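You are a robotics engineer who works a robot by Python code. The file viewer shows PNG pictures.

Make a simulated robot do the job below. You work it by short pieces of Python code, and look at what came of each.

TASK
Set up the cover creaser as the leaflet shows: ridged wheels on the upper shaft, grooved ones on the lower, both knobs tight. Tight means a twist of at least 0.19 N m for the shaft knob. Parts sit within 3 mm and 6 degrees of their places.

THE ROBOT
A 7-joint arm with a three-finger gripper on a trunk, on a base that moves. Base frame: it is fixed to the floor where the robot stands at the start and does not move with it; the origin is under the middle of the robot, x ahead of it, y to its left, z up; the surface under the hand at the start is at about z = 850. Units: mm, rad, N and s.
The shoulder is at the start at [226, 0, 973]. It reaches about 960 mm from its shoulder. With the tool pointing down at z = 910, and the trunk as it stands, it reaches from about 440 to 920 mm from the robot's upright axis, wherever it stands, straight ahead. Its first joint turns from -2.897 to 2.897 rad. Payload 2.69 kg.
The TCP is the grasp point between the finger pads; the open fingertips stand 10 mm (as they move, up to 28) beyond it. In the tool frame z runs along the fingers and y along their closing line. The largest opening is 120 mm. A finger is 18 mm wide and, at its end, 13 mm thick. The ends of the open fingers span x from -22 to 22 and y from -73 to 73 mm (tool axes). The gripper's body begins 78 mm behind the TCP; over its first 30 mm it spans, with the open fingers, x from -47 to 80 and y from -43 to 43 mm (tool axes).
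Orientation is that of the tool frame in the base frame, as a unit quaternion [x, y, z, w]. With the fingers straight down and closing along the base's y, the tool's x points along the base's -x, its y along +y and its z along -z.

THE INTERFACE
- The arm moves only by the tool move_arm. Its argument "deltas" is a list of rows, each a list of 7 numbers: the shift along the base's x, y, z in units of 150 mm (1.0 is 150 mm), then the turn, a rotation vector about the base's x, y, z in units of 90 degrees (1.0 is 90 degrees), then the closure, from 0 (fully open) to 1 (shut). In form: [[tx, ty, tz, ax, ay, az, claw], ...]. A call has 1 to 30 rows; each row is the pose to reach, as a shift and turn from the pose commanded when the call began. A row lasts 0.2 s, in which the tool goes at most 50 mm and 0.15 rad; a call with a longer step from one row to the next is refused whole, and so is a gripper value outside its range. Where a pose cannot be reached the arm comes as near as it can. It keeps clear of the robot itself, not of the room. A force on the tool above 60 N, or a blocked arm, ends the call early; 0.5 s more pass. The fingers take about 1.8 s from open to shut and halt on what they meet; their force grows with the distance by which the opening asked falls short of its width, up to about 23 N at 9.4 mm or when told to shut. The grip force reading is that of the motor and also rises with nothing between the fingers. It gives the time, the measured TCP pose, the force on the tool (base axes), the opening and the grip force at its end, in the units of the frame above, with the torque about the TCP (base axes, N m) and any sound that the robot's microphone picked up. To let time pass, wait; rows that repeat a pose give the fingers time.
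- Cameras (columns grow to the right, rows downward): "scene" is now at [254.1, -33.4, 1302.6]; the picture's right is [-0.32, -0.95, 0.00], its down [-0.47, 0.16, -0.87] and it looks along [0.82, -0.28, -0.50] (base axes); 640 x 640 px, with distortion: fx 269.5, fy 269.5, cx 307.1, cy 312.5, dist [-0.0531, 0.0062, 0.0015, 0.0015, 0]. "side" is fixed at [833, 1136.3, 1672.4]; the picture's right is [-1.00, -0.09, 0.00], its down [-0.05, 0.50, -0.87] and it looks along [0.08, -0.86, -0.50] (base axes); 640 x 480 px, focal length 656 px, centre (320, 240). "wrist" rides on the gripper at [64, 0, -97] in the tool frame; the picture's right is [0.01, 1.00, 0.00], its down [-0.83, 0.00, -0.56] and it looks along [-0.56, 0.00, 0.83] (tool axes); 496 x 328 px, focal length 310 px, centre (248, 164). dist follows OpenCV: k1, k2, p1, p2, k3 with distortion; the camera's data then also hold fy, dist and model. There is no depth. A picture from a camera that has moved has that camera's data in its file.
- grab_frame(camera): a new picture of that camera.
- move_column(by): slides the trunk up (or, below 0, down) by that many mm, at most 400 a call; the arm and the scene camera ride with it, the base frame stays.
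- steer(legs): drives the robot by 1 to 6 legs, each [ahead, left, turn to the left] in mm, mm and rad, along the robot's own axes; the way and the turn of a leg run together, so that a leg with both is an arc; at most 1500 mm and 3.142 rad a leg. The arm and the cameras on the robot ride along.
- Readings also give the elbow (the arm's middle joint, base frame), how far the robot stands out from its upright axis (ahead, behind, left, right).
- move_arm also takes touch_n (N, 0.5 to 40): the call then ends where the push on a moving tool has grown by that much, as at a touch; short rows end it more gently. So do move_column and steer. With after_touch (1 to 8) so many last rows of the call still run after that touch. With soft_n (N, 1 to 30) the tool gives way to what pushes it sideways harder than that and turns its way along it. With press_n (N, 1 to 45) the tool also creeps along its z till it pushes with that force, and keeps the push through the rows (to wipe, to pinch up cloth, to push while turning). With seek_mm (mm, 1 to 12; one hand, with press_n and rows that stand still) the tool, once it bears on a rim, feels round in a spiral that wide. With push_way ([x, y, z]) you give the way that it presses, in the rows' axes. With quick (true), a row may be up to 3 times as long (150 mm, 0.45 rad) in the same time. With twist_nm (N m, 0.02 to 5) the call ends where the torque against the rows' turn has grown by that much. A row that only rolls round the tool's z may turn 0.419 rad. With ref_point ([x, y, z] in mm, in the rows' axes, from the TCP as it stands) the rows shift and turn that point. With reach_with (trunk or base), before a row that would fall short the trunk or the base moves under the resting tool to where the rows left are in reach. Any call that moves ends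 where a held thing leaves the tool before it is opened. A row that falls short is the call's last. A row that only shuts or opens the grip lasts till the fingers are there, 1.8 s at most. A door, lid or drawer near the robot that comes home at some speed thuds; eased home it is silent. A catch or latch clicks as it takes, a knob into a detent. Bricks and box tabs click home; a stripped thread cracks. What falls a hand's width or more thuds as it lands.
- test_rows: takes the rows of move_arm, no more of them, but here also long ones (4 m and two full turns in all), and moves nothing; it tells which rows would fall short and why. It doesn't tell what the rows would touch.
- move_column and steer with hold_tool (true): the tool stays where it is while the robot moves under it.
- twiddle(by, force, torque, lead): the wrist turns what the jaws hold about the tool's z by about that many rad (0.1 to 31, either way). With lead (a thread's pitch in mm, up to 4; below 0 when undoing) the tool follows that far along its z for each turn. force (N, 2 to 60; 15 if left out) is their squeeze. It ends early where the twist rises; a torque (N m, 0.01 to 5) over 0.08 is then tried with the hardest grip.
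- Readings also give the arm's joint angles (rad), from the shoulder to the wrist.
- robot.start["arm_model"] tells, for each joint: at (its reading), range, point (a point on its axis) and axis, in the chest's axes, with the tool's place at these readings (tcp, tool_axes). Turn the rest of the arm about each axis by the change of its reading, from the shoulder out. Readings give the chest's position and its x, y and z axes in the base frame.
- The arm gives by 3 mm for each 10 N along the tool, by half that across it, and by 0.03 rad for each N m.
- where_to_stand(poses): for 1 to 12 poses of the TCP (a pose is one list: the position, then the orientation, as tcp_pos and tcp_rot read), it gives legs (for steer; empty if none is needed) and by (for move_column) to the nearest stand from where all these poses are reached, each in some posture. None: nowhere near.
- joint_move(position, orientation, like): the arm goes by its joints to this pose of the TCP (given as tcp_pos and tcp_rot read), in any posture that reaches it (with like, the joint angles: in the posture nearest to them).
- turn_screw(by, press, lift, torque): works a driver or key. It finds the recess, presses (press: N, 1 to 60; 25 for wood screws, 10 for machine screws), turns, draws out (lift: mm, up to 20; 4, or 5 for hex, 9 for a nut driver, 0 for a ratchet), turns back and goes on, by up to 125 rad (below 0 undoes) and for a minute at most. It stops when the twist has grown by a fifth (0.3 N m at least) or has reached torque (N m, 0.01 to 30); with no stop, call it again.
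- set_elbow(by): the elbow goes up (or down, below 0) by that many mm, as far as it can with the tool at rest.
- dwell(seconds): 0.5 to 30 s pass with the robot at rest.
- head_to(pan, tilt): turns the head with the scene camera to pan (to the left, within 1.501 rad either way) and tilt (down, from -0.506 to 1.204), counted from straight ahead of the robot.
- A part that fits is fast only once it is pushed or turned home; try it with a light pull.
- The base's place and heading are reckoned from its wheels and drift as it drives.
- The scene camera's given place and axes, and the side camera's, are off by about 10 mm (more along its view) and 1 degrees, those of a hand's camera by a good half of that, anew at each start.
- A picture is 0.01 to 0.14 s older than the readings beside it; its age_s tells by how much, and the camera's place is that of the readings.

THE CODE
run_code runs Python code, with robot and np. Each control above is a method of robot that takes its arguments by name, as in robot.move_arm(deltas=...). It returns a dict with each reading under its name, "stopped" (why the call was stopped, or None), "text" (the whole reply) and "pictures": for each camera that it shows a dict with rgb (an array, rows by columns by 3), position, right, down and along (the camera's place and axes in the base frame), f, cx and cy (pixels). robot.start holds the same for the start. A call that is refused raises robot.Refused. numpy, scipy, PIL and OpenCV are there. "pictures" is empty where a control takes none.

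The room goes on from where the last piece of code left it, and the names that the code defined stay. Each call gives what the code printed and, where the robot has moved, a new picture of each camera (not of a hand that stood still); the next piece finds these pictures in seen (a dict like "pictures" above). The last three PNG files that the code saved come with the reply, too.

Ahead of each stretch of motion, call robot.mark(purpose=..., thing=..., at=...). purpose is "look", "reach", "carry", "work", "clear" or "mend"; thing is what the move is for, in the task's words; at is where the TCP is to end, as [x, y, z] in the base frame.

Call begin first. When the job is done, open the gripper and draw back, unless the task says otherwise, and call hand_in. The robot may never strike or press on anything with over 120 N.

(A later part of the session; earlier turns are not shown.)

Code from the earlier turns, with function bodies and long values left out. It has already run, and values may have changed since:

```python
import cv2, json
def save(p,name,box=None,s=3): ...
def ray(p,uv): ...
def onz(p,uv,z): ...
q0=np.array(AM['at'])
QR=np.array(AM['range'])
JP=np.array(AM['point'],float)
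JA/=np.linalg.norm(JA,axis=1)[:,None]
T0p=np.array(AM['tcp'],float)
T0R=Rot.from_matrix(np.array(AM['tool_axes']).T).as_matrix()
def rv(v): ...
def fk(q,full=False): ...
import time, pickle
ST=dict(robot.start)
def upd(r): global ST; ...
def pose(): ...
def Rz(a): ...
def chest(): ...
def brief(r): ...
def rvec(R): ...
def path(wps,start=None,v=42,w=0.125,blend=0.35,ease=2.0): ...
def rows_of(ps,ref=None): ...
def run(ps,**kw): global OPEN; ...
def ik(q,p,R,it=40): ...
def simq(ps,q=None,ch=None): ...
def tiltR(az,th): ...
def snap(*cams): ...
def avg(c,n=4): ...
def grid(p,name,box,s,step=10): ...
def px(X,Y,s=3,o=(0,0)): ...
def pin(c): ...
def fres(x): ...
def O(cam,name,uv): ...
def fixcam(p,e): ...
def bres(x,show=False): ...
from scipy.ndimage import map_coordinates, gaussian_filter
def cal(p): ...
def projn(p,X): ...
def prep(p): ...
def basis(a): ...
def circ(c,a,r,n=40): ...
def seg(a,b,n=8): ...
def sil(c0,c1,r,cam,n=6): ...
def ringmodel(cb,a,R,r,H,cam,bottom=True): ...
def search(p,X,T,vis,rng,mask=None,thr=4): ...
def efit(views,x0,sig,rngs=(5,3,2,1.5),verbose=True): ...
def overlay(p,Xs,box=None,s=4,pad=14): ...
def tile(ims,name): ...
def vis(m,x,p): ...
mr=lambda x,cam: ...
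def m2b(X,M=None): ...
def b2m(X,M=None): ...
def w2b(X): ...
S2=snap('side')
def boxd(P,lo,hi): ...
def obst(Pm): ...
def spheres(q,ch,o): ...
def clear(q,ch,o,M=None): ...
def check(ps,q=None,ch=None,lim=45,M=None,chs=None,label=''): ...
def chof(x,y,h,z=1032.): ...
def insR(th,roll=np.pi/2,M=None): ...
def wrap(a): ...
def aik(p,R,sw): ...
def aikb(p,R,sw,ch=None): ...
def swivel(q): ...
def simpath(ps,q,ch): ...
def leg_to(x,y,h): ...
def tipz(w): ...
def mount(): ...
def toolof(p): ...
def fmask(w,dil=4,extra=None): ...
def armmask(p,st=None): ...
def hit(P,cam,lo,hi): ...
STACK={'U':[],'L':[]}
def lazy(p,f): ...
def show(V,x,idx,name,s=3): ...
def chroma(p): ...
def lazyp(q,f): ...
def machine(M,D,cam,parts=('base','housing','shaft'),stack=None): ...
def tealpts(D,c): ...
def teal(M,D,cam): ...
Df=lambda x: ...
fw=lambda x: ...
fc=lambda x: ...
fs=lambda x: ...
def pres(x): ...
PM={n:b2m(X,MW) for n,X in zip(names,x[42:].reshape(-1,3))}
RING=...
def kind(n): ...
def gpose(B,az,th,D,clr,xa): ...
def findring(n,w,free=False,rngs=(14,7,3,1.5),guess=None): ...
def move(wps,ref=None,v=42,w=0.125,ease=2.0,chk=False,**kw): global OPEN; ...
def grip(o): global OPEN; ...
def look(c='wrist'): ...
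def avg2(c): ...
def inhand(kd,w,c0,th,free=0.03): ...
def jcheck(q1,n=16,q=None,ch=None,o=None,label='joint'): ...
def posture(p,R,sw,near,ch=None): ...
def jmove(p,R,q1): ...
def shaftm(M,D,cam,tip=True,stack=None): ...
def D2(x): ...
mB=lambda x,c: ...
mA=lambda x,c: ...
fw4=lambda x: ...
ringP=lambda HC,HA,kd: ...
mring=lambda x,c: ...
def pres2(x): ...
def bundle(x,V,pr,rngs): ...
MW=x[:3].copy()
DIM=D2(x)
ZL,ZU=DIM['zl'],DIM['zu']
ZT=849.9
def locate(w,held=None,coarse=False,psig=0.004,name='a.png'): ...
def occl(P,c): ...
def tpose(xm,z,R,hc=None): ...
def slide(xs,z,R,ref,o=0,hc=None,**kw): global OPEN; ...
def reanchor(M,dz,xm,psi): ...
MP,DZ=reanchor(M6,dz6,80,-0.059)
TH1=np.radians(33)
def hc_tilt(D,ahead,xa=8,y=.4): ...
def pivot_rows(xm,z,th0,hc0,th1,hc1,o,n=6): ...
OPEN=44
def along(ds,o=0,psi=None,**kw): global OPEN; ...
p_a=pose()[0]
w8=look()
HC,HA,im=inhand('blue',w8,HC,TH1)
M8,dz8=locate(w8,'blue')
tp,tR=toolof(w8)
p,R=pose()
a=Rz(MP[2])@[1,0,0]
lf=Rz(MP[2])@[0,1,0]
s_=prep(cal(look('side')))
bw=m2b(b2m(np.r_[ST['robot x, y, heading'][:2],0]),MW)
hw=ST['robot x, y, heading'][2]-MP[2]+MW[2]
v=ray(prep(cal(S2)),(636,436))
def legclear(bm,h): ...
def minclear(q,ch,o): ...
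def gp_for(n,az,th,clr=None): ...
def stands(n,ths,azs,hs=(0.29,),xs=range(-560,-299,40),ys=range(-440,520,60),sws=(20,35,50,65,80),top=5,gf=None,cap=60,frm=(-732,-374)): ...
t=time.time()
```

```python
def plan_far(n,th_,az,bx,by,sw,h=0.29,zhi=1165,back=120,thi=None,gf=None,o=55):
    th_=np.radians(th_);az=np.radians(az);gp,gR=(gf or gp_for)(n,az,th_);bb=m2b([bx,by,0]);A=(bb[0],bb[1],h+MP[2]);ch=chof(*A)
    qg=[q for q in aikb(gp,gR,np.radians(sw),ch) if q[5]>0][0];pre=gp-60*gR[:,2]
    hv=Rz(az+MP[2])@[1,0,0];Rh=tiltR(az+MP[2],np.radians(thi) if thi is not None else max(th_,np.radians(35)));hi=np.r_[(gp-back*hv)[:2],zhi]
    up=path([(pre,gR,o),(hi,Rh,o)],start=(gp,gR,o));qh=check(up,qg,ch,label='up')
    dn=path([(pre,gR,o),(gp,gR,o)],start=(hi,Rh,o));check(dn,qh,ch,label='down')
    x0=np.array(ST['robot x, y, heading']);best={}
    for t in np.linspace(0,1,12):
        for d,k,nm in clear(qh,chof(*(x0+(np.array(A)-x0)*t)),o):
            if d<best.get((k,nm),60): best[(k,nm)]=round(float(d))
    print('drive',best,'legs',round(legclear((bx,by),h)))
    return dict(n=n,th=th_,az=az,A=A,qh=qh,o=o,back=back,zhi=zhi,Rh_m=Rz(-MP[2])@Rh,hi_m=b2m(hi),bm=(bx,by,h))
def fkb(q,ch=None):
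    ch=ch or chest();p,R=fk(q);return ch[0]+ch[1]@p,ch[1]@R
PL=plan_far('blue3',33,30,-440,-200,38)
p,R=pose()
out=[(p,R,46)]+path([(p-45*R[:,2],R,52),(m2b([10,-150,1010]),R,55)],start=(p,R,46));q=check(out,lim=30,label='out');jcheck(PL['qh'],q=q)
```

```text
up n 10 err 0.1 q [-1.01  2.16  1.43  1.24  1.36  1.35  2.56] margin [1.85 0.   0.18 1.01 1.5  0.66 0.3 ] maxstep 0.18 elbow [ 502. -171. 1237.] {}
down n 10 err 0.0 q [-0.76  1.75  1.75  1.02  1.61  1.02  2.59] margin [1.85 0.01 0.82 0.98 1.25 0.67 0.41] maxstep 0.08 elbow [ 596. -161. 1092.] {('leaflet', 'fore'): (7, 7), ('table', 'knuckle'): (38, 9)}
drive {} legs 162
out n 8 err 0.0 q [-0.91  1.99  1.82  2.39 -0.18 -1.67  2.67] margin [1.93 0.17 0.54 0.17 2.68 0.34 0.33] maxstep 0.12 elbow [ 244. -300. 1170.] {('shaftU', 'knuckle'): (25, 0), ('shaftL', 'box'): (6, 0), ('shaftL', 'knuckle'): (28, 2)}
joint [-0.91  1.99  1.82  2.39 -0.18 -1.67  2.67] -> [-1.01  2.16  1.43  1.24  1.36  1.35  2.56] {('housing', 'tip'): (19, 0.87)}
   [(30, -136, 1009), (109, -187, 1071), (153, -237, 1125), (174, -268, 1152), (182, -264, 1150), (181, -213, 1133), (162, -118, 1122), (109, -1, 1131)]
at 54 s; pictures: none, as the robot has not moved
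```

```python
def best_posture(p,R,near,ch,sws=range(20,100,4),mg=.03,q2max=2.13):
    c=[q for sw in sws for q in aikb(p,R,np.radians(sw),ch) if q[1]<q2max and np.minimum(q-QR[:,0],QR[:,1]-q).min()>mg]
    return min(c,key=lambda q:(np.abs(q-near)*[1,1,1,1,.5,.5,.3]).sum()) if c else None
def plan_far(n,th_,az,bx,by,sw,h=0.29,zhi=1160,back=110,thi=58,gf=None,o=55,side=0):
    th_=np.radians(th_);az=np.radians(az);gp,gR=(gf or gp_for)(n,az,th_);bb=m2b([bx,by,0]);A=(bb[0],bb[1],h+MP[2]);ch=chof(*A)
    qg=[q for q in aikb(gp,gR,np.radians(sw),ch) if q[5]>0][0];pre=gp-60*gR[:,2]
    qp=best_posture(pre,gR,qg,ch);check(path([(gp,gR,o)],start=(pre,gR,o)),qp,ch,label='in')
    hv=Rz(az+MP[2])@[1,0,0];Rh=tiltR(az+MP[2],np.radians(thi));hi=np.r_[(gp-back*hv+Rz(MP[2])@[0,side,0])[:2],zhi]
    qh=best_posture(hi,Rh,qp,ch);jcheck(qp,q=qh,ch=ch,o=o,label='down')
    up=path([(pre,gR,o),(hi,Rh,o)],start=(gp,gR,o));check(up,qg,ch,label='up')
    x0=np.array(ST['robot x, y, heading']);best={}
    for t in np.linspace(0,1,12):
        for d,k,nm in clear(qh,chof(*(x0+(np.array(A)-x0)*t)),o):
            if d<best.get((k,nm),60): best[(k,nm)]=round(float(d))
    print('drive',best,'legs',round(legclear((bx,by),h)))
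    return dict(n=n,th=th_,az=az,A=A,qh=qh,qp=qp,o=o,Rh_m=Rz(-MP[2])@Rh,hi_m=b2m(hi),bm=(bx,by,h),gf=gf or gp_for)
PL=plan_far('blue3',33,30,-440,-200,38);jcheck(PL['qh'],q=q)
PL2=plan_far('blue3',33,30,-440,-200,38,back=160);jcheck(PL2['qh'],q=q)
```

```text
in n 3 err 0.0 q [-0.66  1.99  2.24  1.02  1.11  0.77  2.66] margin [2.14 0.07 0.33 0.98 1.75 1.23 0.35] maxstep 0.09 elbow [ 608. -195. 1157.] {('leaflet', 'fore'): (37, 2), ('table', 'knuckle'): (38, 2)}
down [-1.22  2.11  1.39  1.64  1.77  0.97  2.2 ] -> [-0.74  2.13  2.2   1.18  1.08  0.78  2.61] {('table', 'tip'): (35, 1.0)}
   [(369, 229, 1146), (383, 232, 1101), (394, 234, 1059), (403, 237, 1022), (410, 241, 989), (416, 246, 961), (421, 252, 938), (427, 260, 921)]
up n 10 err 0.1 q [-1.23  2.16  1.43  1.64  1.73  0.93  2.19] margin [1.63 0.   0.18 0.92 1.13 1.08 0.3 ] maxstep 0.20 elbow [ 440. -149. 1237.] {}
drive {('housing', 'cam'): 59} legs 162
joint [-0.91  1.99  1.82  2.39 -0.18 -1.67  2.67] -> [-1.22  2.11  1.39  1.64  1.77  0.97  2.2 ] {('housing', 'tip'): (26, 0.87)}
   [(30, -136, 1009), (91, -189, 1078), (118, -244, 1135), (124, -283, 1159), (127, -288, 1149), (134, -241, 1122), (135, -142, 1107), (109, -6, 1123)]
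in n 3 err 0.0 q [-0.66  1.99  2.24  1.02  1.11  0.77  2.66] margin [2.14 0.07 0.33 0.98 1.75 1.23 0.35] maxstep 0.09 elbow [ 608. -195. 1157.] {('leaflet', 'fore'): (37, 2), ('table', 'knuckle'): (38, 2)}
down [-1.35  2.12  1.29  1.81  1.78  1.01  2.13] -> [-0.74  2.13  2.2   1.18  1.08  0.78  2.61] {('table', 'tip'): (35, 1.0)}
   [(326, 204, 1146), (346, 211, 1100), (363, 216, 1057), (377, 222, 1018), (390, 229, 984), (401, 237, 956), (412, 247, 934), (424, 258, 919)]
up n 10 err 0.1 q [-1.36  2.16  1.32  1.81  1.75  0.97  2.12] margin [1.5  0.   0.18 0.75 1.12 1.04 0.3 ] maxstep 0.25 elbow [ 400. -145. 1241.] {}
drive {('housing', 'cam'): 57} legs 162
joint [-0.91  1.99  1.82  2.39 -0.18 -1.67  2.67] -> [-1.35  2.12  1.29  1.81  1.78  1.01  2.13] {}
   [(30, -136, 1009), (84, -193, 1080), (103, -252, 1137), (100, -297, 1160), (94, -305, 1147), (94, -261, 1117), (92, -164, 1101), (66, -30, 1120)]
at 54 s; pictures: none, as the robot has not moved
```

```python
PL=PL2
def rows(ps,ref=None,**kw):
    global OPEN
    r=upd(robot.move_arm(deltas=rows_of(ps,ref),**kw));OPEN=max(0,ps[-1][2]);brief(r);return r
def steer_to(A):
    r=upd(robot.steer(legs=[leg_to(*A)]));brief(r);return r
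def loc_scene(name='b.png',rngs=(8,5,3,2,1.5),parts=True):
    c=look('scene');pc=chroma(cal(c));pg=prep(cal(c));k=armmask(pg)
    def tm(x,cp):
        X,T,v=teal(x[:3],DIM,cp);return X,T,v&~occl(b2m(X,x[:3]),b2m(cp,x[:3]))
    x,_=efit([(pc,tm,k)],MP,[12,12,.015],rngs);np.set_printoptions(precision=3);print('scene: machine',x,'change',x-MP)
    Xs=[vis(tm,x,pg)]+[m2b([v for n,v in PM.items() if not n.startswith(('tip','bolt')) and n not in DONE],x)]
    uv=projn(pg,Xs[0]);box=(int(max(0,uv[:,0].min()-110)),int(max(0,uv[:,1].min()-30)),int(min(640,uv[:,0].max()+110)),int(min(640,uv[:,1].max()+20)))
    tile([overlay(pg,Xs,box=box,s=3)],name);return x
DONE={'blue1'}
robot.mark(purpose="clear",thing="blue spacer",at=out[-1][0].tolist())
r=rows(out)
robot.mark(purpose="reach",thing="second blue spacer",at=gp_for('blue3',PL['az'],PL['th'])[0].tolist())
r=jmove(*fkb(PL['qh']),PL['qh'])
r=steer_to(PL['A']);print(PL['A'])
Ms=loc_scene()
```

```text
stop: None | t 56.0 tcp [609.8, -465.7, 1010.9] F [-1.0, -0.7, 0.7] T [-0.02, 0.01, -0.01] w 54.5 ff 0.1
   q [-0.916, 2.0, 1.819, 2.396, -0.187, -1.663, 2.663] elbow [243.5, -303.7, 1172.6] base [-143.0, -644.8, 0.234] chest z 1030.9
    ["joints allow a turn about the tool's z of: [0.524, -6.283]"]
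Traceback (most recent call last):
  File "code32", line 20, in <module>
    r=jmove(*fkb(PL['qh']),PL['qh'])
  File "code22", line 3, in jmove
    r=upd(robot.joint_move(position=[float(v) for v in p],orientation=quat(R),like=[float(v) for v in q1]));brief(r);return r
          ~~~~~~~~~~~~~~~~^^^^^^^^^^^^^^^^^^^^^^^^^^^^^^^^^^^^^^^^^^^^^^^^^^^^^^^^^^^^^^^^^^^^^^^^^^^^^^^^
Refused: it found no way there; nothing moved
at 56 s; pictures: scene, wrist, side
```

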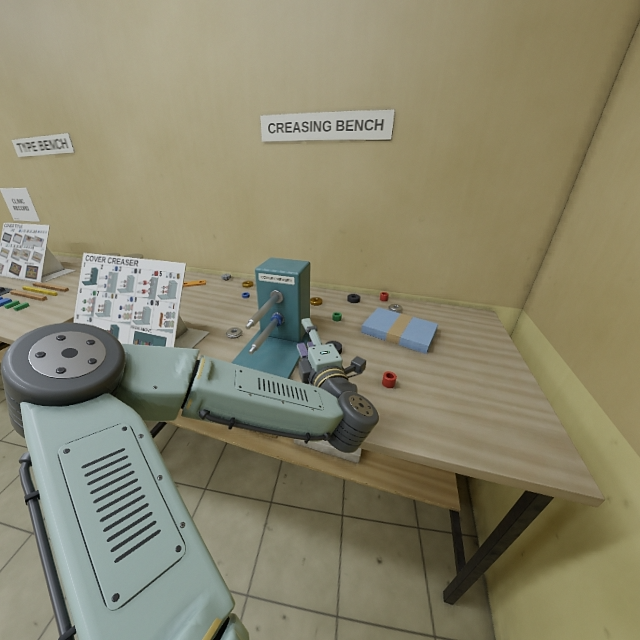

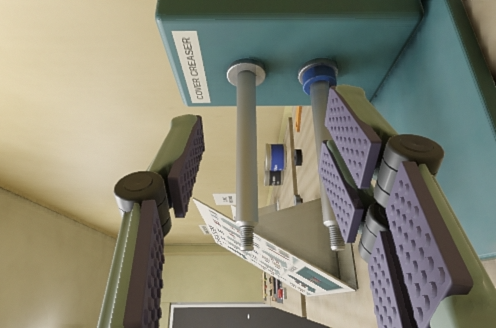

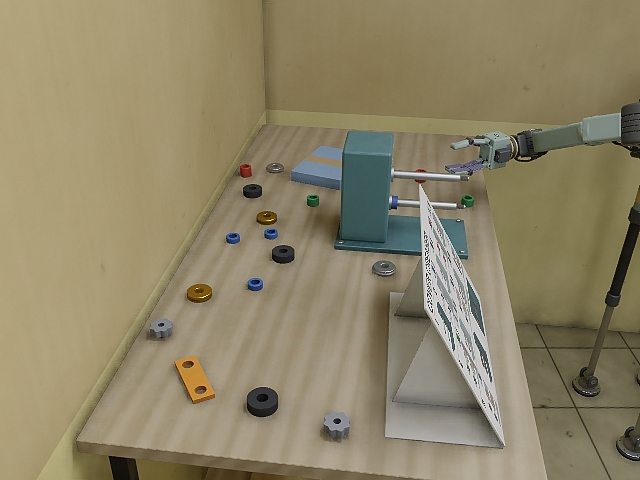

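```python
def jdev(qa,qb):
    P=np.array([fk(qa+(qb-qa)*t)[0] for t in np.linspace(0,1,21)]);a,b_=P[0],P[-1];d=b_-a;t=np.clip((P-a)@d/(d@d),0,1)
    return round(float(np.linalg.norm(P-a-t[:,None]*d,axis=1).max())),round(float(min(a[2],b_[2])-P[:,2].min())),round(float(np.linalg.norm(np.diff(P,axis=0),axis=1).sum()))
qn=np.array(ST['joint angles']);print(jdev(qn,PL['qh']))
p,R=pose();ph,Rh=fkb(PL['qh'])
ps=path([(ph,Rh,55)]);qq=check(ps,label='cart');print(np.degrees(swivel(qq)));print(robot.test_rows(deltas=rows_of(ps))['text'])
for u in (.3,.5,.7):
    ps=path([(p+(ph-p)*u,rv(u*rvec(Rh@R.T))@R,55)]);qq=check(ps,label='part');print(np.degrees(swivel(qq)),jdev(qq,PL['qh']))
for yaw,thi,side in ((0,58,0),(0,70,0),(-10,70,0),(0,70,-60)):
    Rh2=tiltR(np.radians(yaw)+MP[2],np.radians(thi));chA=chof(*PL['A']);hi=m2b(PL['hi_m']+[0,side,10]);qh=best_posture(hi,Rh2,PL['qp'],chA)
    print(yaw,thi,side,jdev(qn,qh),jdev(qh,PL['qp']));jcheck(qh);jcheck(PL['qp'],q=qh,ch=chA)
```

```text
(215, 0, 580)
cart n 16 err 186.5 q [-1.36  2.16  1.32  1.81  1.75  0.97  2.12] margin [1.26 0.   0.75 0.17 0.87 0.38 0.  ] maxstep 1.49 elbow [ 102. -295. 1239.] {('shaftU', 'knuckle'): (2, 7)}
68.65837735390315
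would fall short: row 5, 6, 7, 8, 9, 10, 11, 12, 13, 14, 15, 16 (row 5: joint 2, 7 at its end (1 is at the shoulder); short by 13.0 mm and 0.087 rad; another posture of the arm reaches the last pose; with reach_with the robot looks for a place from which the rows are in reach)
part n 6 err 44.7 q [-1.2   2.16  1.73  2.37 -0.22 -1.19  3.  ] margin [1.66 0.   0.75 0.17 2.53 0.38 0.  ] maxstep 0.16 elbow [ 151. -295. 1227.] {}
55.203767269948905 (182, 0, 484)
part n 9 err 141.3 q [-1.43  2.16  1.77  2.26  0.15 -0.72  3.  ] margin [1.43 0.   0.75 0.17 2.54 0.38 0.  ] maxstep 0.16 elbow [  82. -285. 1226.] {('shaftU', 'knuckle'): (2, 8)}
54.65165242403393 (126, 0, 329)
part n 12 err 185.2 q [-1.6   2.16  1.65  2.    0.52 -0.08  3.  ] margin [1.26 0.   0.75 0.17 2.34 0.38 0.  ] maxstep 0.24 elbow [  33. -290. 1230.] {('shaftU', 'knuckle'): (1, 8)}
58.61818140834611 (67, 4, 166)
0 58 0 (119, 41, 348) (136, 0, 518)
joint [-0.92  2.    1.82  2.4  -0.19 -1.66  2.66] -> [-1.46  2.13  1.36  1.65 -2.14 -0.69 -0.01] {('shaftU', 'tip'): (-28, 0.73), ('shaftL', 'tip'): (-28, 0.47), ('shaftU', 'knuckle'): (-3, 0.6), ('shaftL', 'knuckle'): (35, 0.47)}
   [(29, -136, 1011), (33, -79, 985), (27, -36, 965), (19, -9, 955), (16, 2, 961), (20, 5, 987), (30, 8, 1037), (39, 18, 1110)]
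joint [-1.46  2.13  1.36  1.65 -2.14 -0.69 -0.01] -> [-0.74  2.13  2.2   1.18  1.08  0.78  2.61] {('table', 'tip'): (35, 1.0)}
   [(329, 193, 1156), (377, 255, 1173), (419, 272, 1195), (457, 247, 1198), (485, 202, 1162), (495, 168, 1088), (481, 171, 999), (449, 223, 930)]
0 70 0 (173, 0, 435) (23, 1, 278)
joint [-0.92  2.    1.82  2.4  -0.19 -1.66  2.66] -> [-1.49  1.92  1.27  1.79  1.33  0.56  2.96] {}
   [(29, -136, 1011), (77, -160, 1068), (102, -182, 1127), (108, -196, 1172), (105, -196, 1193), (99, -171, 1194), (88, -114, 1180), (64, -25, 1165)]
joint [-1.49  1.92  1.27  1.79  1.33  0.56  2.96] -> [-0.74  2.13  2.2   1.18  1.08  0.78  2.61] {('leaflet', 'fore'): (26, 0.6), ('table', 'tip'): (34, 0.93)}
   [(331, 193, 1161), (360, 200, 1106), (382, 206, 1054), (397, 212, 1008), (408, 221, 969), (416, 231, 940), (421, 244, 921), (427, 257, 914)]
-10 70 0 (102, 0, 329) (14, 0, 270)
joint [-0.92  2.    1.82  2.4  -0.19 -1.66  2.66] -> [-1.52  2.13  1.48  1.68  0.39  0.46 -2.48] {('housing', 'tip'): (35, 0.47)}
   [(29, -136, 1011), (73, -129, 1039), (105, -119, 1072), (123, -106, 1104), (128, -88, 1131), (121, -64, 1149), (100, -34, 1158), (65, 3, 1161)]
joint [-1.52  2.13  1.48  1.68  0.39  0.46 -2.48] -> [-0.74  2.13  2.2   1.18  1.08  0.78  2.61] {('leaflet', 'fore'): (35, 0.67), ('table', 'tip'): (35, 1.0)}
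   [(331, 189, 1161), (353, 197, 1116), (372, 204, 1072), (387, 212, 1031), (400, 221, 993), (410, 232, 960), (418, 244, 935), (426, 257, 919)]
0 70 -60 (167, 0, 398) (8, 0, 289)
joint [-0.92  2.    1.82  2.4  -0.19 -1.66  2.66] -> [-1.53  2.08  1.31  1.93  1.43  0.43  2.69] {}
   [(29, -136, 1011), (71, -162, 1074), (90, -190, 1134), (92, -214, 1175), (86, -225, 1192), (80, -211, 1187), (73, -164, 1171), (58, -83, 1160)]
joint [-1.53  2.08  1.31  1.93  1.43  0.43  2.69] -> [-0.74  2.13  2.2   1.18  1.08  0.78  2.61] {('leaflet', 'fore'): (43, 0.67), ('table', 'tip'): (35, 1.0)}
   [(331, 133, 1161), (357, 158, 1117), (377, 179, 1072), (393, 198, 1028), (405, 214, 990), (414, 230, 957), (421, 245, 933), (427, 258, 918)]
at 56 s; pictures: scene, wrist, side
```

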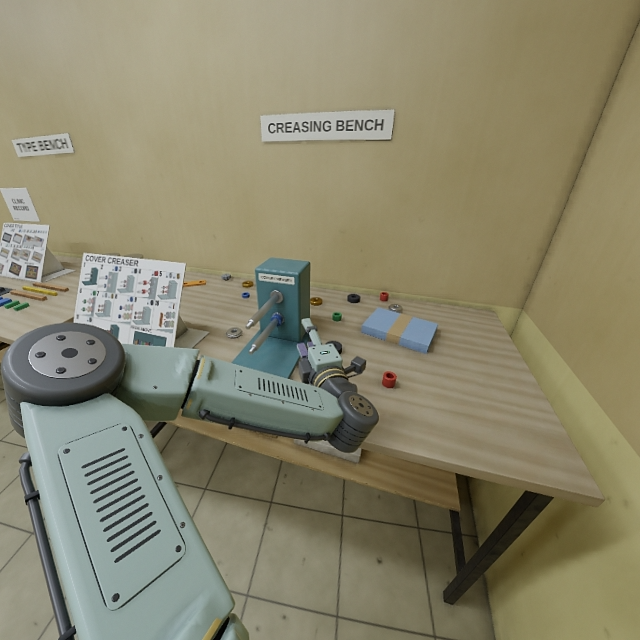

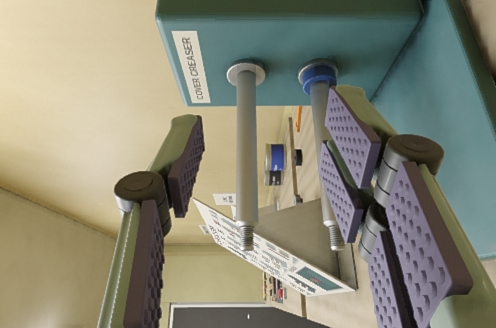

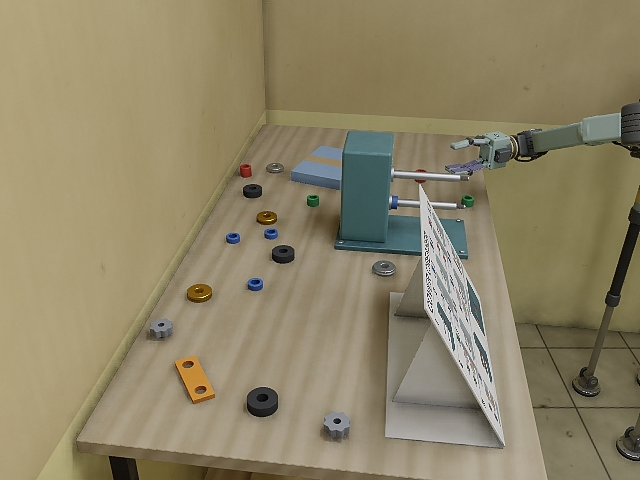

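```python
def fkN(Q):
    n=len(Q);R=np.tile(np.eye(3),(n,1,1));t=np.zeros((n,3));pts=[];axs=[]
    for i in range(7):
        pts.append(R@JP[i]+t);axs.append(R@JA[i]);a=JA[i];K=np.array([[0,-a[2],a[1]],[a[2],0,-a[0]],[-a[1],a[0],0]]);d=(Q[:,i]-q0[i])[:,None,None]
        Ri=np.eye(3)+np.sin(d)*K+(1-np.cos(d))*(K@K);ti=JP[i]-Ri@JP[i];t=np.einsum('nij,nj->ni',R,ti)+t;R=R@Ri
    return R@T0p+t,R@T0R,np.stack(pts,1),np.stack(axs,1)
HANDP=np.array([[x,y,z] for x in(-15,15) for y in(-30,30) for z in(-91,-115)]+[[-36,0,-92],[-36,0,-112],[64,0,-97],[0,0,-30],[0,0,18]],float);HANDR=np.array([14]*8+[12,12,19,42,34.])
def sphN(Q):
    p,R,pts,ax=fkN(Q);L=[];r=[]
    for i,a,ts,rad in((1,2,np.linspace(0,340,9),48),(3,3,[-25,25],58),(5,4,-np.linspace(40,340,9),42),(5,5,[-15,15],42),(5,6,[40,70,100],40)):
        L.append(pts[:,i][:,None]+ax[:,a][:,None]*np.array(ts,float)[None,:,None]);r+=[rad]*len(ts)
    L.append(p[:,None]+np.einsum('nij,kj->nki',R,HANDP));return np.concatenate(L,1),np.r_[r,HANDR],p
def chm(bm): return np.array([bm[0],bm[1],1031.])+Rz(bm[2])@[121.7,-1,0],Rz(bm[2])
def curbm(): x,y,h=ST['robot x, y, heading'];return np.r_[b2m([x,y,0])[:2],h-MP[2]]
def dists(Pm,r):
    sh=Pm.shape[:2];P=Pm.reshape(-1,3);o=obst(P);o['table']=o['table']-5
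    for k,z in(('U',ZU),('L',ZL)):
        if STACK[k]: o['st'+k]=boxd(P,[175-sum(h for h,_ in STACK[k]),0,z],[175,0,z])-27
    return np.min(list(o.values()),0).reshape(sh)-r
def segcost(qa,qb,bm,want=40,n=13,free=(0,0)):
    Q=qa+(qb-qa)*np.linspace(0,1,n)[:,None];P,r,tp=sphN(Q);cp,cR=chm(bm);d=dists(P@cR.T+cp,r)
    w=np.minimum(want,np.maximum(d[0]-3,d[-1]*0-1e3)[None]+np.linspace(0,1,n)[:,None]*150) if free[0] else np.full(d.shape,float(want))
    if free[1]: w=np.minimum(w,(d[-1]-3)[None]+np.linspace(1,0,n)[:,None]*150)
    head=np.linalg.norm(P[:,11:]-[90,0,330],axis=2)-r[11:]-130;body=boxd(P[:,5:].reshape(-1,3),[-280,-165,-1000],[25,165,230]).reshape(n,-1)-r[5:]
    a=tp[0];dd=tp[-1]-a;t=np.clip((tp-a)@dd/(dd@dd+1e-6),0,1);dev=np.linalg.norm(tp-a-t[:,None]*dd,axis=1).max();sink=min(a[2],tp[-1][2])-tp[:,2].min()
    ln=np.linalg.norm(np.diff(tp,axis=0),axis=1).sum()
    return ln/400+np.linalg.norm((qb-qa)*[1,1,.7,.7,.4,.5,.3])*.5+.1*np.clip(w-d,0,None).max()+.02*(max(0,30-head.min())+max(0,20-body.min()))+.05*(max(0,dev-160)+max(0,sink-30)),(round(float(d[1:-1].min())),round(float(dev)),round(float(sink)),round(float(ln)))
def drivecost(q,b0,b1,want=55):
    P,r,_=sphN(q[None]);Pm=[]
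    for t in np.linspace(0,1,max(4,int(np.hypot(*(np.array(b1)-b0)[:2])/35))): cp,cR=chm(b0+(np.array(b1)-b0)*t);Pm.append(P[0]@cR.T+cp)
    d=dists(np.array(Pm),r);return .1*max(0,want-d[:,3:].min()),round(float(d.min()))
def via(qa,b0,qb,b1,seed=0,it=28,pop=70,init=None):
    rs=np.random.RandomState(seed);lo=QR[:,0]+.1;hi=QR[:,1]-[.1,.04,.1,.1,.1,.1,.1];b0=np.array(b0,float)
    f=lambda q:segcost(qa,q,b0,free=(1,0))[0]+drivecost(q,b0,b1)[0]+segcost(q,qb,b1,free=(0,1))[0]
    m=(qa+qb)/2 if init is None else init;Cv=np.eye(7)*.45**2;best=(1e9,None)
    for k in range(it):
        X=np.clip(rs.multivariate_normal(m,Cv,pop),lo,hi);c=np.array([f(x) for x in X]);i=np.argsort(c)[:pop//5]
        if c[i[0]]<best[0]: best=(c[i[0]],X[i[0]])
        Cv=.6*Cv+.4*((X[i]-m).T@(X[i]-m)/len(i))+1e-6*np.eye(7);m=X[i].mean(0)
    q=best[1];np.set_printoptions(precision=2);p,R=fk(q);cp,cR=chm(b0)
    print('via',q,'cost %.2f'%best[0],'(clear,dev,sink,len)',segcost(qa,q,b0,free=(1,0))[1],'drive',drivecost(q,b0,b1)[1],segcost(q,qb,b1,free=(0,1))[1],'tcp',(cp+cR@p).round(0),'z',(cR@R)[:,2]);return q
t=time.time();qh=via(qn,curbm(),PL['qp'],PL['bm']);print(time.time()-t);jcheck(qh);jcheck(PL['qp'],q=qh,ch=chof(*PL['A']))
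```

```text
via [-1.11  2.12  1.67  1.6   0.48 -0.07  2.42] cost 2.45 (clear,dev,sink,len) (47, 53, 0, 293) drive 55 (40, 54, 0, 325) tcp [ 164.  -59. 1194.] z [ 0.99 -0.1  -0.03]
15.98762321472168
joint [-0.92  2.    1.82  2.4  -0.19 -1.66  2.66] -> [-1.11  2.12  1.67  1.6   0.48 -0.07  2.42] {('housing', 'tip'): (43, 0.47), ('housing', 'knuckle'): (42, 0.73)}
   [(29, -136, 1011), (76, -137, 1041), (115, -137, 1074), (145, -134, 1107), (168, -127, 1137), (183, -116, 1161), (192, -98, 1178), (193, -72, 1189)]
joint [-1.11  2.12  1.67  1.6   0.48 -0.07  2.42] -> [-0.74  2.13  2.2   1.18  1.08  0.78  2.61] {('table', 'tip'): (35, 1.0)}
   [(480, 109, 1194), (490, 113, 1147), (495, 123, 1100), (495, 138, 1054), (489, 158, 1011), (477, 184, 974), (461, 213, 943), (441, 246, 922)]
at 56 s; pictures: none, as the robot has not moved
```

```python
robot.mark(purpose="reach",thing="second blue spacer",at=gp_for('blue3',PL['az'],PL['th'])[0].tolist())
r=jmove(*fkb(qh),qh)
print(qh)
assert np.abs(np.array(ST['joint angles'])-qh).max()<.35
r=steer_to(PL['A']);print(PL['A'])
Ms=loc_scene()
```

```text
stop: None | t 58.7 tcp [772.1, -377.8, 1193.5] F [-0.8, 0.0, -0.2] T [0.0, -0.05, -0.02] w 54.5 ff 0.1
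   q [-1.11, 2.121, 1.663, 1.599, 0.483, -0.073, 2.412] elbow [181.2, -298.0, 1213.1] base [-143.0, -644.8, 0.234] chest z 1030.6
[-1.11  2.12  1.67  1.6   0.48 -0.07  2.42]
stop: None | t 61.2 tcp [1073.2, -224.6, 1193.7] F [-0.5, -0.2, 0.2] T [0.0, 0.0, -0.03] w 54.5 ff 0.1
   q [-1.108, 2.126, 1.667, 1.599, 0.483, -0.073, 2.414] elbow [481.8, -138.6, 1219.7] base [155.9, -486.3, 0.235] chest z 1031.5
(np.float64(157.1777838730195), np.float64(-489.1759177543481), np.float64(0.23099999999999998))
  fit n 76 med|r| 0.34 inl 0.76
scene: machine [ 606.41  -317.407   -0.046] change [-1.795 -1.939  0.013]
at 61 s; pictures: scene, wrist, side, b.png
```

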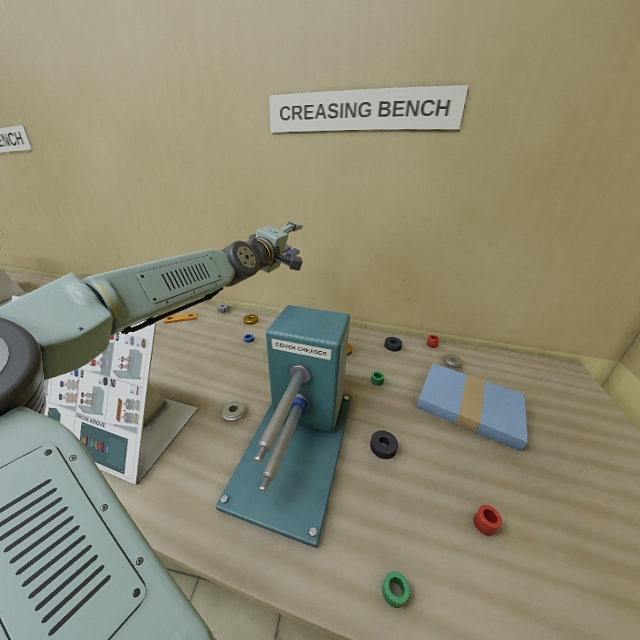

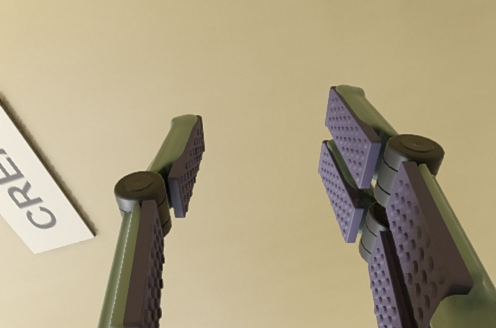

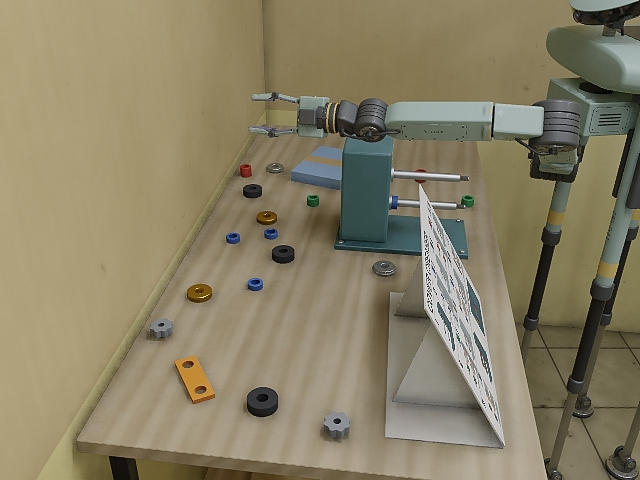

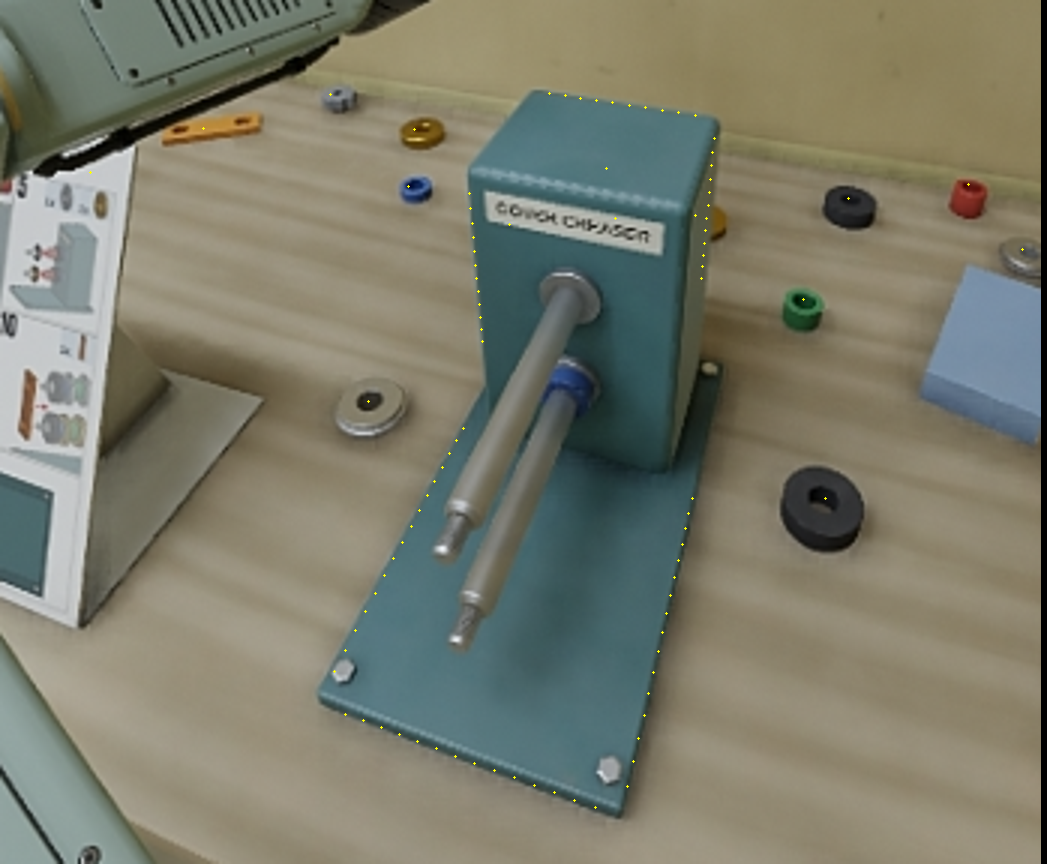

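```python
def to_pre(PL,lim=30):
    gp,gR=PL['gf'](PL['n'],PL['az'],PL['th']);pre=gp-60*gR[:,2];qp=best_posture(pre,gR,PL['qp'],chest(),sws=range(10,110,2));qn=np.array(ST['joint angles'])
    c=segcost(qn,qp,curbm(),free=(0,1))[1];print('to pre',qp,c);assert c[0]>=lim and np.abs(qp-PL['qp']).max()<.4
    return jmove(pre,gR,qp)
MP=Ms.copy()
r=to_pre(PL);w=look();B,im=findring('blue3',w,True);tile([im],'a.png')
```

```text
to pre [-0.776  2.129  2.15   1.235  1.149  0.796  2.548] (41, 54, 0, 323)
stop: None | t 63.3 tcp [1035.9, -78.2, 936.4] F [0.1, 0.8, -0.3] T [0.02, 0.04, -0.01] w 54.5 ff 0.1
   q [-0.852, 2.0, 1.916, 1.237, 1.391, 0.927, 2.487] elbow [563.2, -157.1, 1171.7] base [156.3, -486.0, 0.235] chest z 1032.0
  fit n 93 med|r| 0.16 inl 1.00
blue3 at [1081.76  -67.84   16.84   10.01   12.26  849.9 ] shift [ 8.75 -7.26]
at 63 s; pictures: scene, wrist, side, a.png
```

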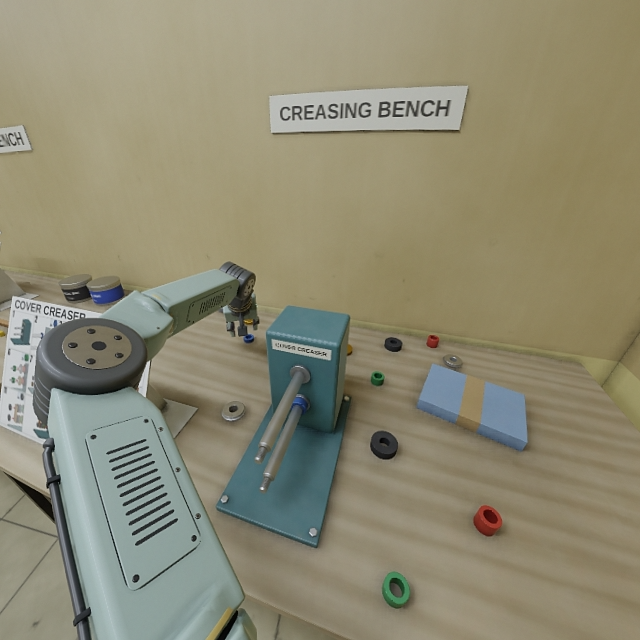

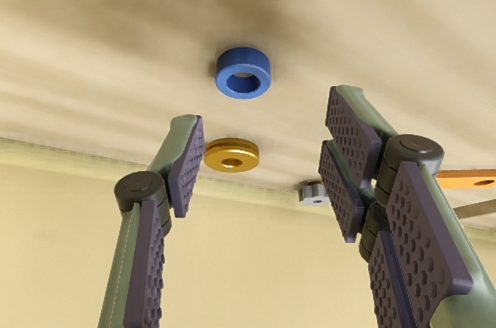

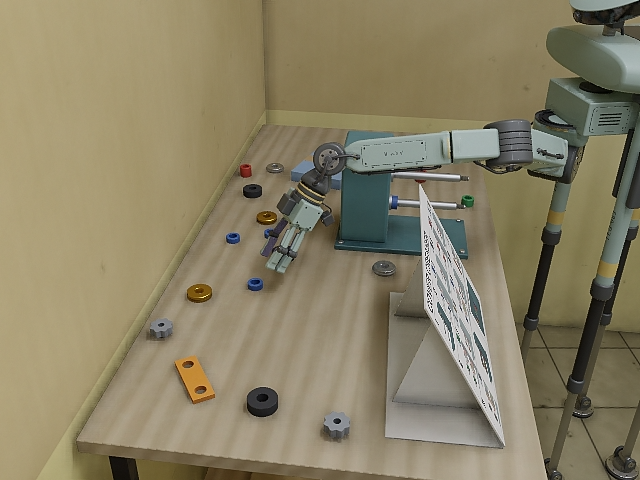

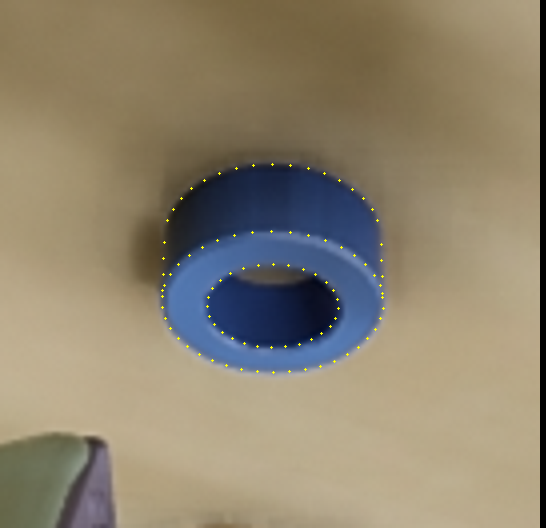

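```python
def findring(n,w,free=False,guess=None,win=20):
    R,r,H=RING[kind(n)];p=prep(cal(w));B=m2b(PM[n]) if guess is None else guess
    m=lambda x,cam:ringmodel(np.array([x[0],x[1],x[5]]),[0,0,1],x[2],x[3],x[4],cam)
    k=fmask(w['width'],2);best=None;im=p['_im'];G=np.sqrt(sum(cv2.Sobel(im[...,c],cv2.CV_64F,1,0)**2+cv2.Sobel(im[...,c],cv2.CV_64F,0,1)**2 for c in range(3)));G=gaussian_filter(np.minimum(G,150)*(~k),1.2)
    X,_,v=m([B[0],B[1],R,r,H,ZT],p['position']);X=X[v]
    for dx in np.arange(-win,win+.1,1.):
        for dy in np.arange(-win,win+.1,1.):
            uv=projn(p,X+[dx,dy,0]);sc=map_coordinates(G,[uv[:,1],uv[:,0]],order=1).mean()
            if best is None or sc>best[0]: best=(sc,dx,dy)
    x,_=efit([(p,m,k)],[B[0]+best[1],B[1]+best[2],R,r,H,ZT],[5,5,.04,.3,.4,.6] if not free else [5,5,2,2,2,.3],(2.5,1.5,1.2))
    np.set_printoptions(precision=2);print(n,'at',x,'shift',x[:2]-B[:2]);return np.r_[x[:2],x[5]],overlay(p,[vis(m,x,p)],s=4,pad=40)
def gpose(B,az,th,D,clr,xa,zt=None):
    R=tiltR(az,th);return np.r_[B[:2],(ZT if zt is None else zt)+clr+(22-xa)*np.sin(abs(th))]-R@[xa,0,tipz(D)],R
B,im=findring('blue3',w)
gp,gR=gpose(B,PL['az']+MP[2],PL['th'],34,0.6,8,B[2]);check(path([(gp,gR,48)],v=15),lim=60)
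```

```text
fit n 93 med|r| 0.16 inl 0.99
blue3 at [1082.24  -67.59   16.94   10.07   12.23  849.49] shift [ 9.24 -7.02]
 n 7 err 0.0 q [-0.73  1.88  1.96  1.05  1.42  0.9   2.55] margin [2.02 0.17 0.6  1.01 1.44 1.08 0.46] maxstep 0.04 elbow [ 604. -167. 1127.] {('leaflet', 'fore'): (15, 6), ('table', 'knuckle'): (38, 6)}
at 63 s; pictures: none, as the robot has not moved
```

```python
r=upd(robot.set_elbow(by=30));brief(r)
w=look();B,im=findring('blue3',w,guess=B,win=5);gp,gR=gpose(B,PL['az']+MP[2],PL['th'],34,0.6,8,B[2]);check(path([(gp,gR,48)],v=15),lim=60)
def approach(gp,gR,o,ref,touch=3):
    d=np.linalg.norm(gp-ref[0]);n=int(np.ceil((d-5)/5.));up=np.array([0,0,1.])
    ps=[(ref[0]+(gp+up*4-ref[0])*u,rv(u*rvec(gR@ref[1].T))@ref[1],OPEN+(o-OPEN)*min(1,2*u)) for u in np.arange(1,n+1)/n]+[(gp+up*k,gR,o) for k in(2.2,1,0)]
    return rows(ps,ref,touch_n=touch)
r=approach(gp,gR,46,toolof(w))
w2=look();B2,im=findring('blue3',w2,guess=B,win=4);tp,tR=toolof(w2);c0=tR.T@(B2-tp);print(c0,hc_tilt(34,0.6+14*np.sin(TH1),y=0));tile([im],'a.png')
```

```text
stop: None | t 64.2 tcp [1036.1, -78.5, 936.7] F [-0.1, -0.1, -1.0] T [0.03, 0.0, 0.0] w 54.5 ff 0.0
   q [-0.789, 2.107, 2.112, 1.227, 1.189, 0.822, 2.538] elbow [568.1, -179.2, 1202.7] base [156.3, -486.0, 0.235] chest z 1031.1
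  fit n 93 med|r| 0.14 inl 0.98
blue3 at [1082.15  -67.68   16.93   10.08   12.18  849.24] shift [-0.1  -0.08]
 n 7 err 0.0 q [-0.68  1.96  2.16  1.04  1.22  0.81  2.58] margin [2.08 0.06 0.41 1.01 1.64 1.19 0.42] maxstep 0.04 elbow [ 609. -184. 1151.] {('leaflet', 'fore'): (31, 6), ('table', 'knuckle'): (38, 6)}
stop: None | t 67.5 tcp [1073.0, -70.3, 886.5] F [0.1, -0.4, 0.6] T [0.02, -0.01, 0.0] w 45.5 ff 0.0
   q [-0.73, 1.885, 1.977, 1.049, 1.4, 0.894, 2.55] elbow [603.7, -167.9, 1128.7] base [156.3, -486.0, 0.235] chest z 1030.9
    ["joints allow a turn about the tool's z of: [0.349, -5.76]"]
  fit n 92 med|r| 0.22 inl 0.96
blue3 at [1081.84  -68.24   16.95   10.06   12.55  850.02] shift [-0.31 -0.57]
[12.68 -0.4  35.58] [12.48  0.   34.9 ]
at 68 s; pictures: scene, wrist, side, a.png
```

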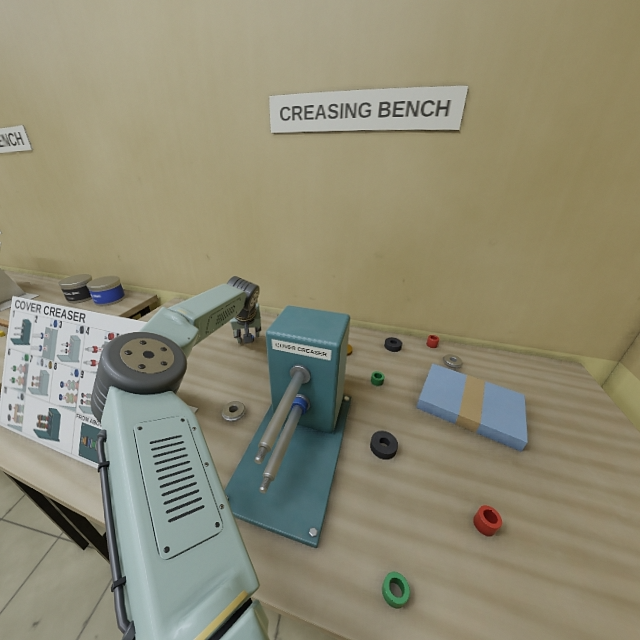

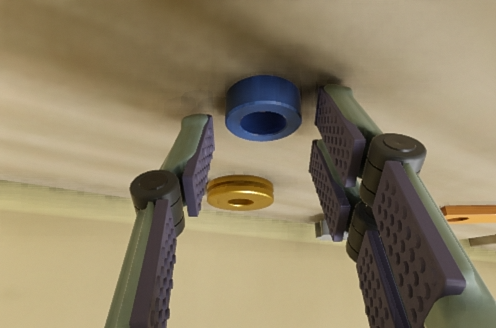

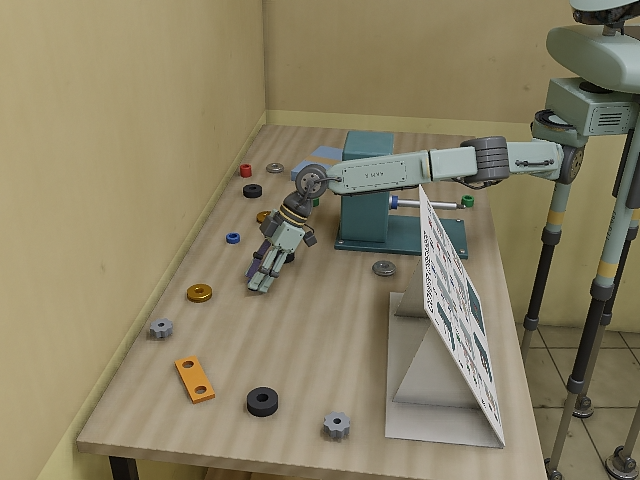

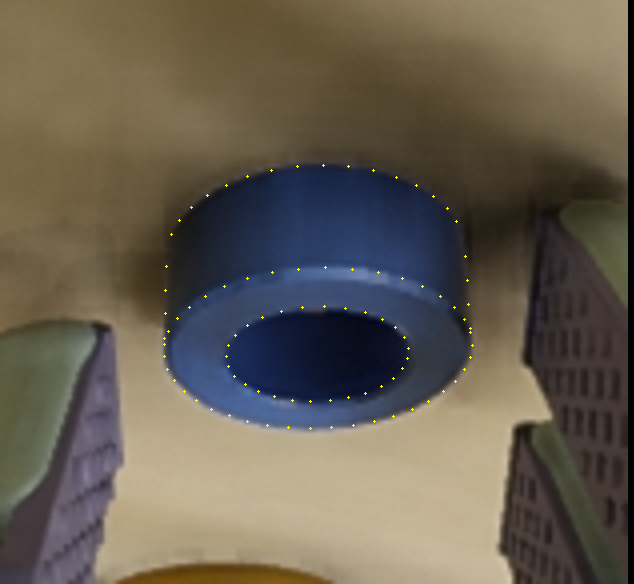

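```python
robot.mark(purpose="reach",thing="second blue spacer",at=gp.tolist())
r=upd(robot.move_arm(deltas=[[0,0,-1.0/150,0,0,0,1-40/120],[0,0,-1.0/150,0,0,0,1]]));OPEN=0;brief(r)
w3=look();HC,HA,im=inhand('blue',w3,(c0+tR.T@[0,0,1.0])*[1,0,1],TH1);tile([im],'a.png')
# plan the way back
AM_=np.array([-732,-374,0.29])
def thread_post(xm,z,th,hc,bm,sw=62,roll=np.pi/2):
    R=insR(th,roll,np.zeros(3));p=np.array([xm,0,z])-R@hc;c=[q for q in aikb(p,R,np.radians(sw),chm(bm)) if q[5]<0];return c[0] if c else None
for bm in ([-732,-374,.29],[-745,-374,.29],[-760,-350,.29]):
  for sw in (62,72): print(bm,sw,thread_post(-40,ZU,TH1,HC,bm,sw))
```

```text
stop: None | t 68.2 tcp [1072.6, -71.5, 885.3] F [0.5, -0.2, 2.7] T [0.01, 0.0, 0.01] w 33.5 ff 21.7
   q [-0.73, 1.885, 1.979, 1.052, 1.403, 0.892, 2.545] elbow [603.7, -167.9, 1128.7] base [156.3, -486.0, 0.235] chest z 1030.9
    ["joints allow a turn about the tool's z of: [0.349, -5.76]"]
  fit n 78 med|r| 0.20 inl 0.82
in hand [12.395 -0.17  33.914] d [ 0.259 -0.17  -0.822] tilt [-0.233 -0.025]
[-732, -374, 0.29] 62 [-1.507  2.016  1.783  2.473  0.057 -1.218  2.634]
[-732, -374, 0.29] 72 [-1.538  1.854  1.715  2.473  0.053 -1.209  2.81 ]
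[-745, -374, 0.29] 62 [-1.465  2.013  1.79   2.441  0.044 -1.223  2.638]
[-745, -374, 0.29] 72 [-1.497  1.852  1.718  2.441  0.044 -1.215  2.813]
[-760, -350, 0.29] 62 [-1.375  2.013  1.79   2.44  -0.001 -1.302  2.652]
[-760, -350, 0.29] 72 [-1.407  1.852  1.718  2.44   0.014 -1.3    2.822]
at 68 s; pictures: scene, wrist, side, a.png
```

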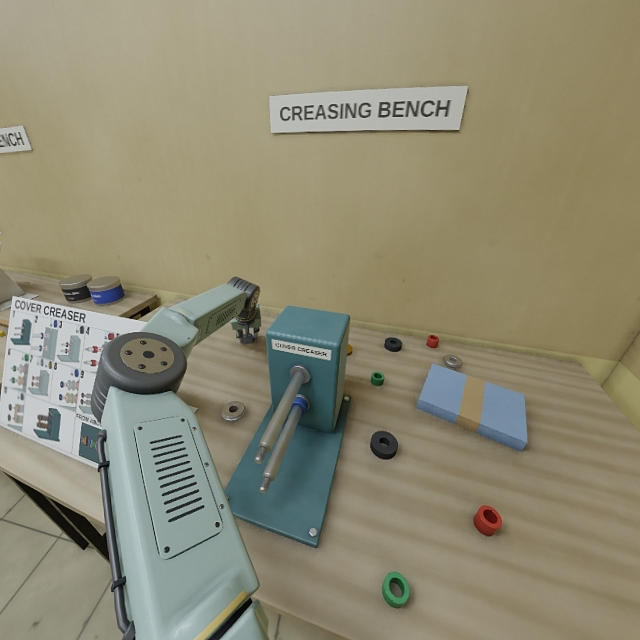

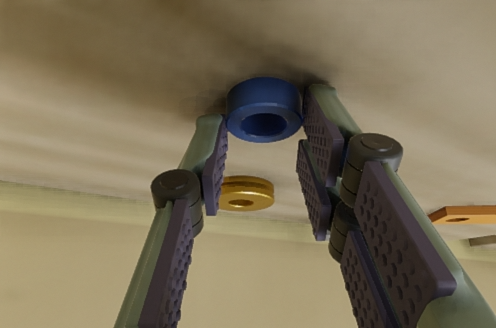

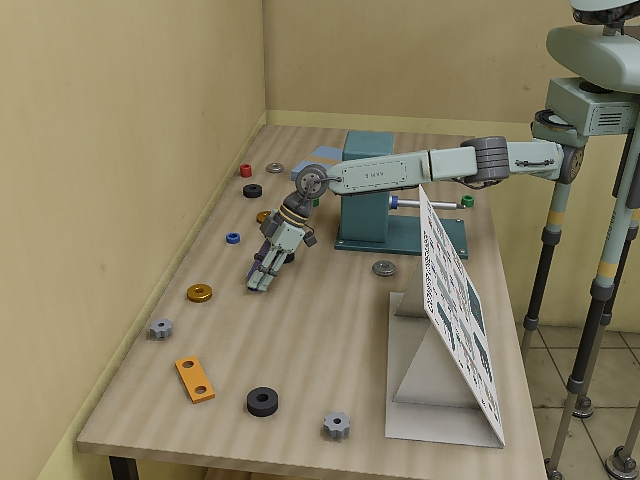

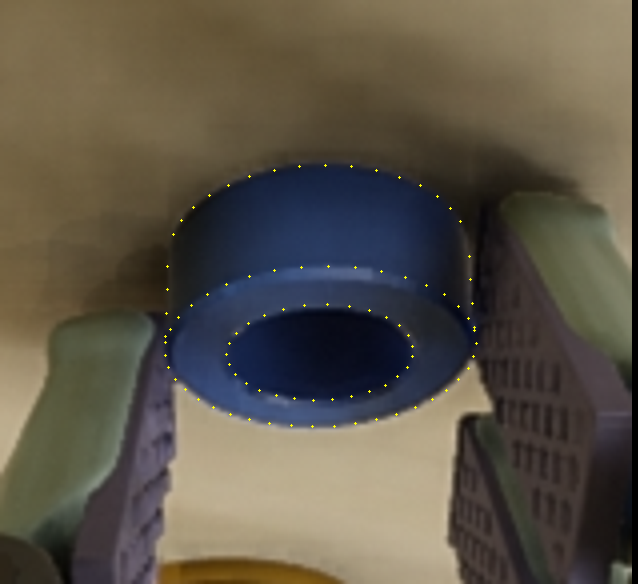

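```python
DONE.add('blue3');AM_=np.array([-745,-374,0.29])
robot.mark(purpose="carry",thing="second blue spacer",at=(m2b([-40,0,ZU])-insR(TH1)@HC).tolist())
p,R=pose();hv=Rz(PL['az']+MP[2])@[1,0,0]
r=move([(p+[0,0,85]-25*hv,R,0)],chk=True)
w3=look();HC,HA,im=inhand('blue',w3,HC,TH1);tile([im],'a.png')
qt=thread_post(-40,ZU,TH1,HC,AM_,66);qh=via(np.array(ST['joint angles']),curbm(),qt,AM_)
```

```text
n 5 err 0.1 q [-0.79  2.02  1.9   1.13  1.33  0.99  2.55] margin [2.07 0.14 0.59 1.03 1.46 1.02 0.45] maxstep 0.05 elbow [ 576. -170. 1178.] {('table', 'knuckle'): (45, 0), ('leaflet', 'fore'): (17, 0)}
stop: None | t 69.6 tcp [1051.3, -81.5, 970.3] F [0.0, 0.5, 0.3] T [0.01, 0.02, -0.01] w 33.5 ff 23.2
   q [-0.817, 1.944, 1.768, 1.127, 1.463, 1.068, 2.539] elbow [575.8, -156.2, 1157.1] base [156.3, -486.0, 0.235] chest z 1030.7
    ["joints allow a turn about the tool's z of: [0.349, -5.585]"]
  fit n 78 med|r| 0.33 inl 0.81
in hand [12.197 -0.259 34.235] d [-0.198 -0.09   0.321] tilt [-0.192  0.066]
via [-1.53  2.11  1.21  2.15  2.13  0.39  2.73] cost 3.16 (clear,dev,sink,len) (40, 63, 0, 372) drive 57 (26, 104, 0, 404) tcp [ 303.   35. 1198.] z [ 0.98 -0.06 -0.16]
at 70 s; pictures: scene, wrist, side, a.png
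```

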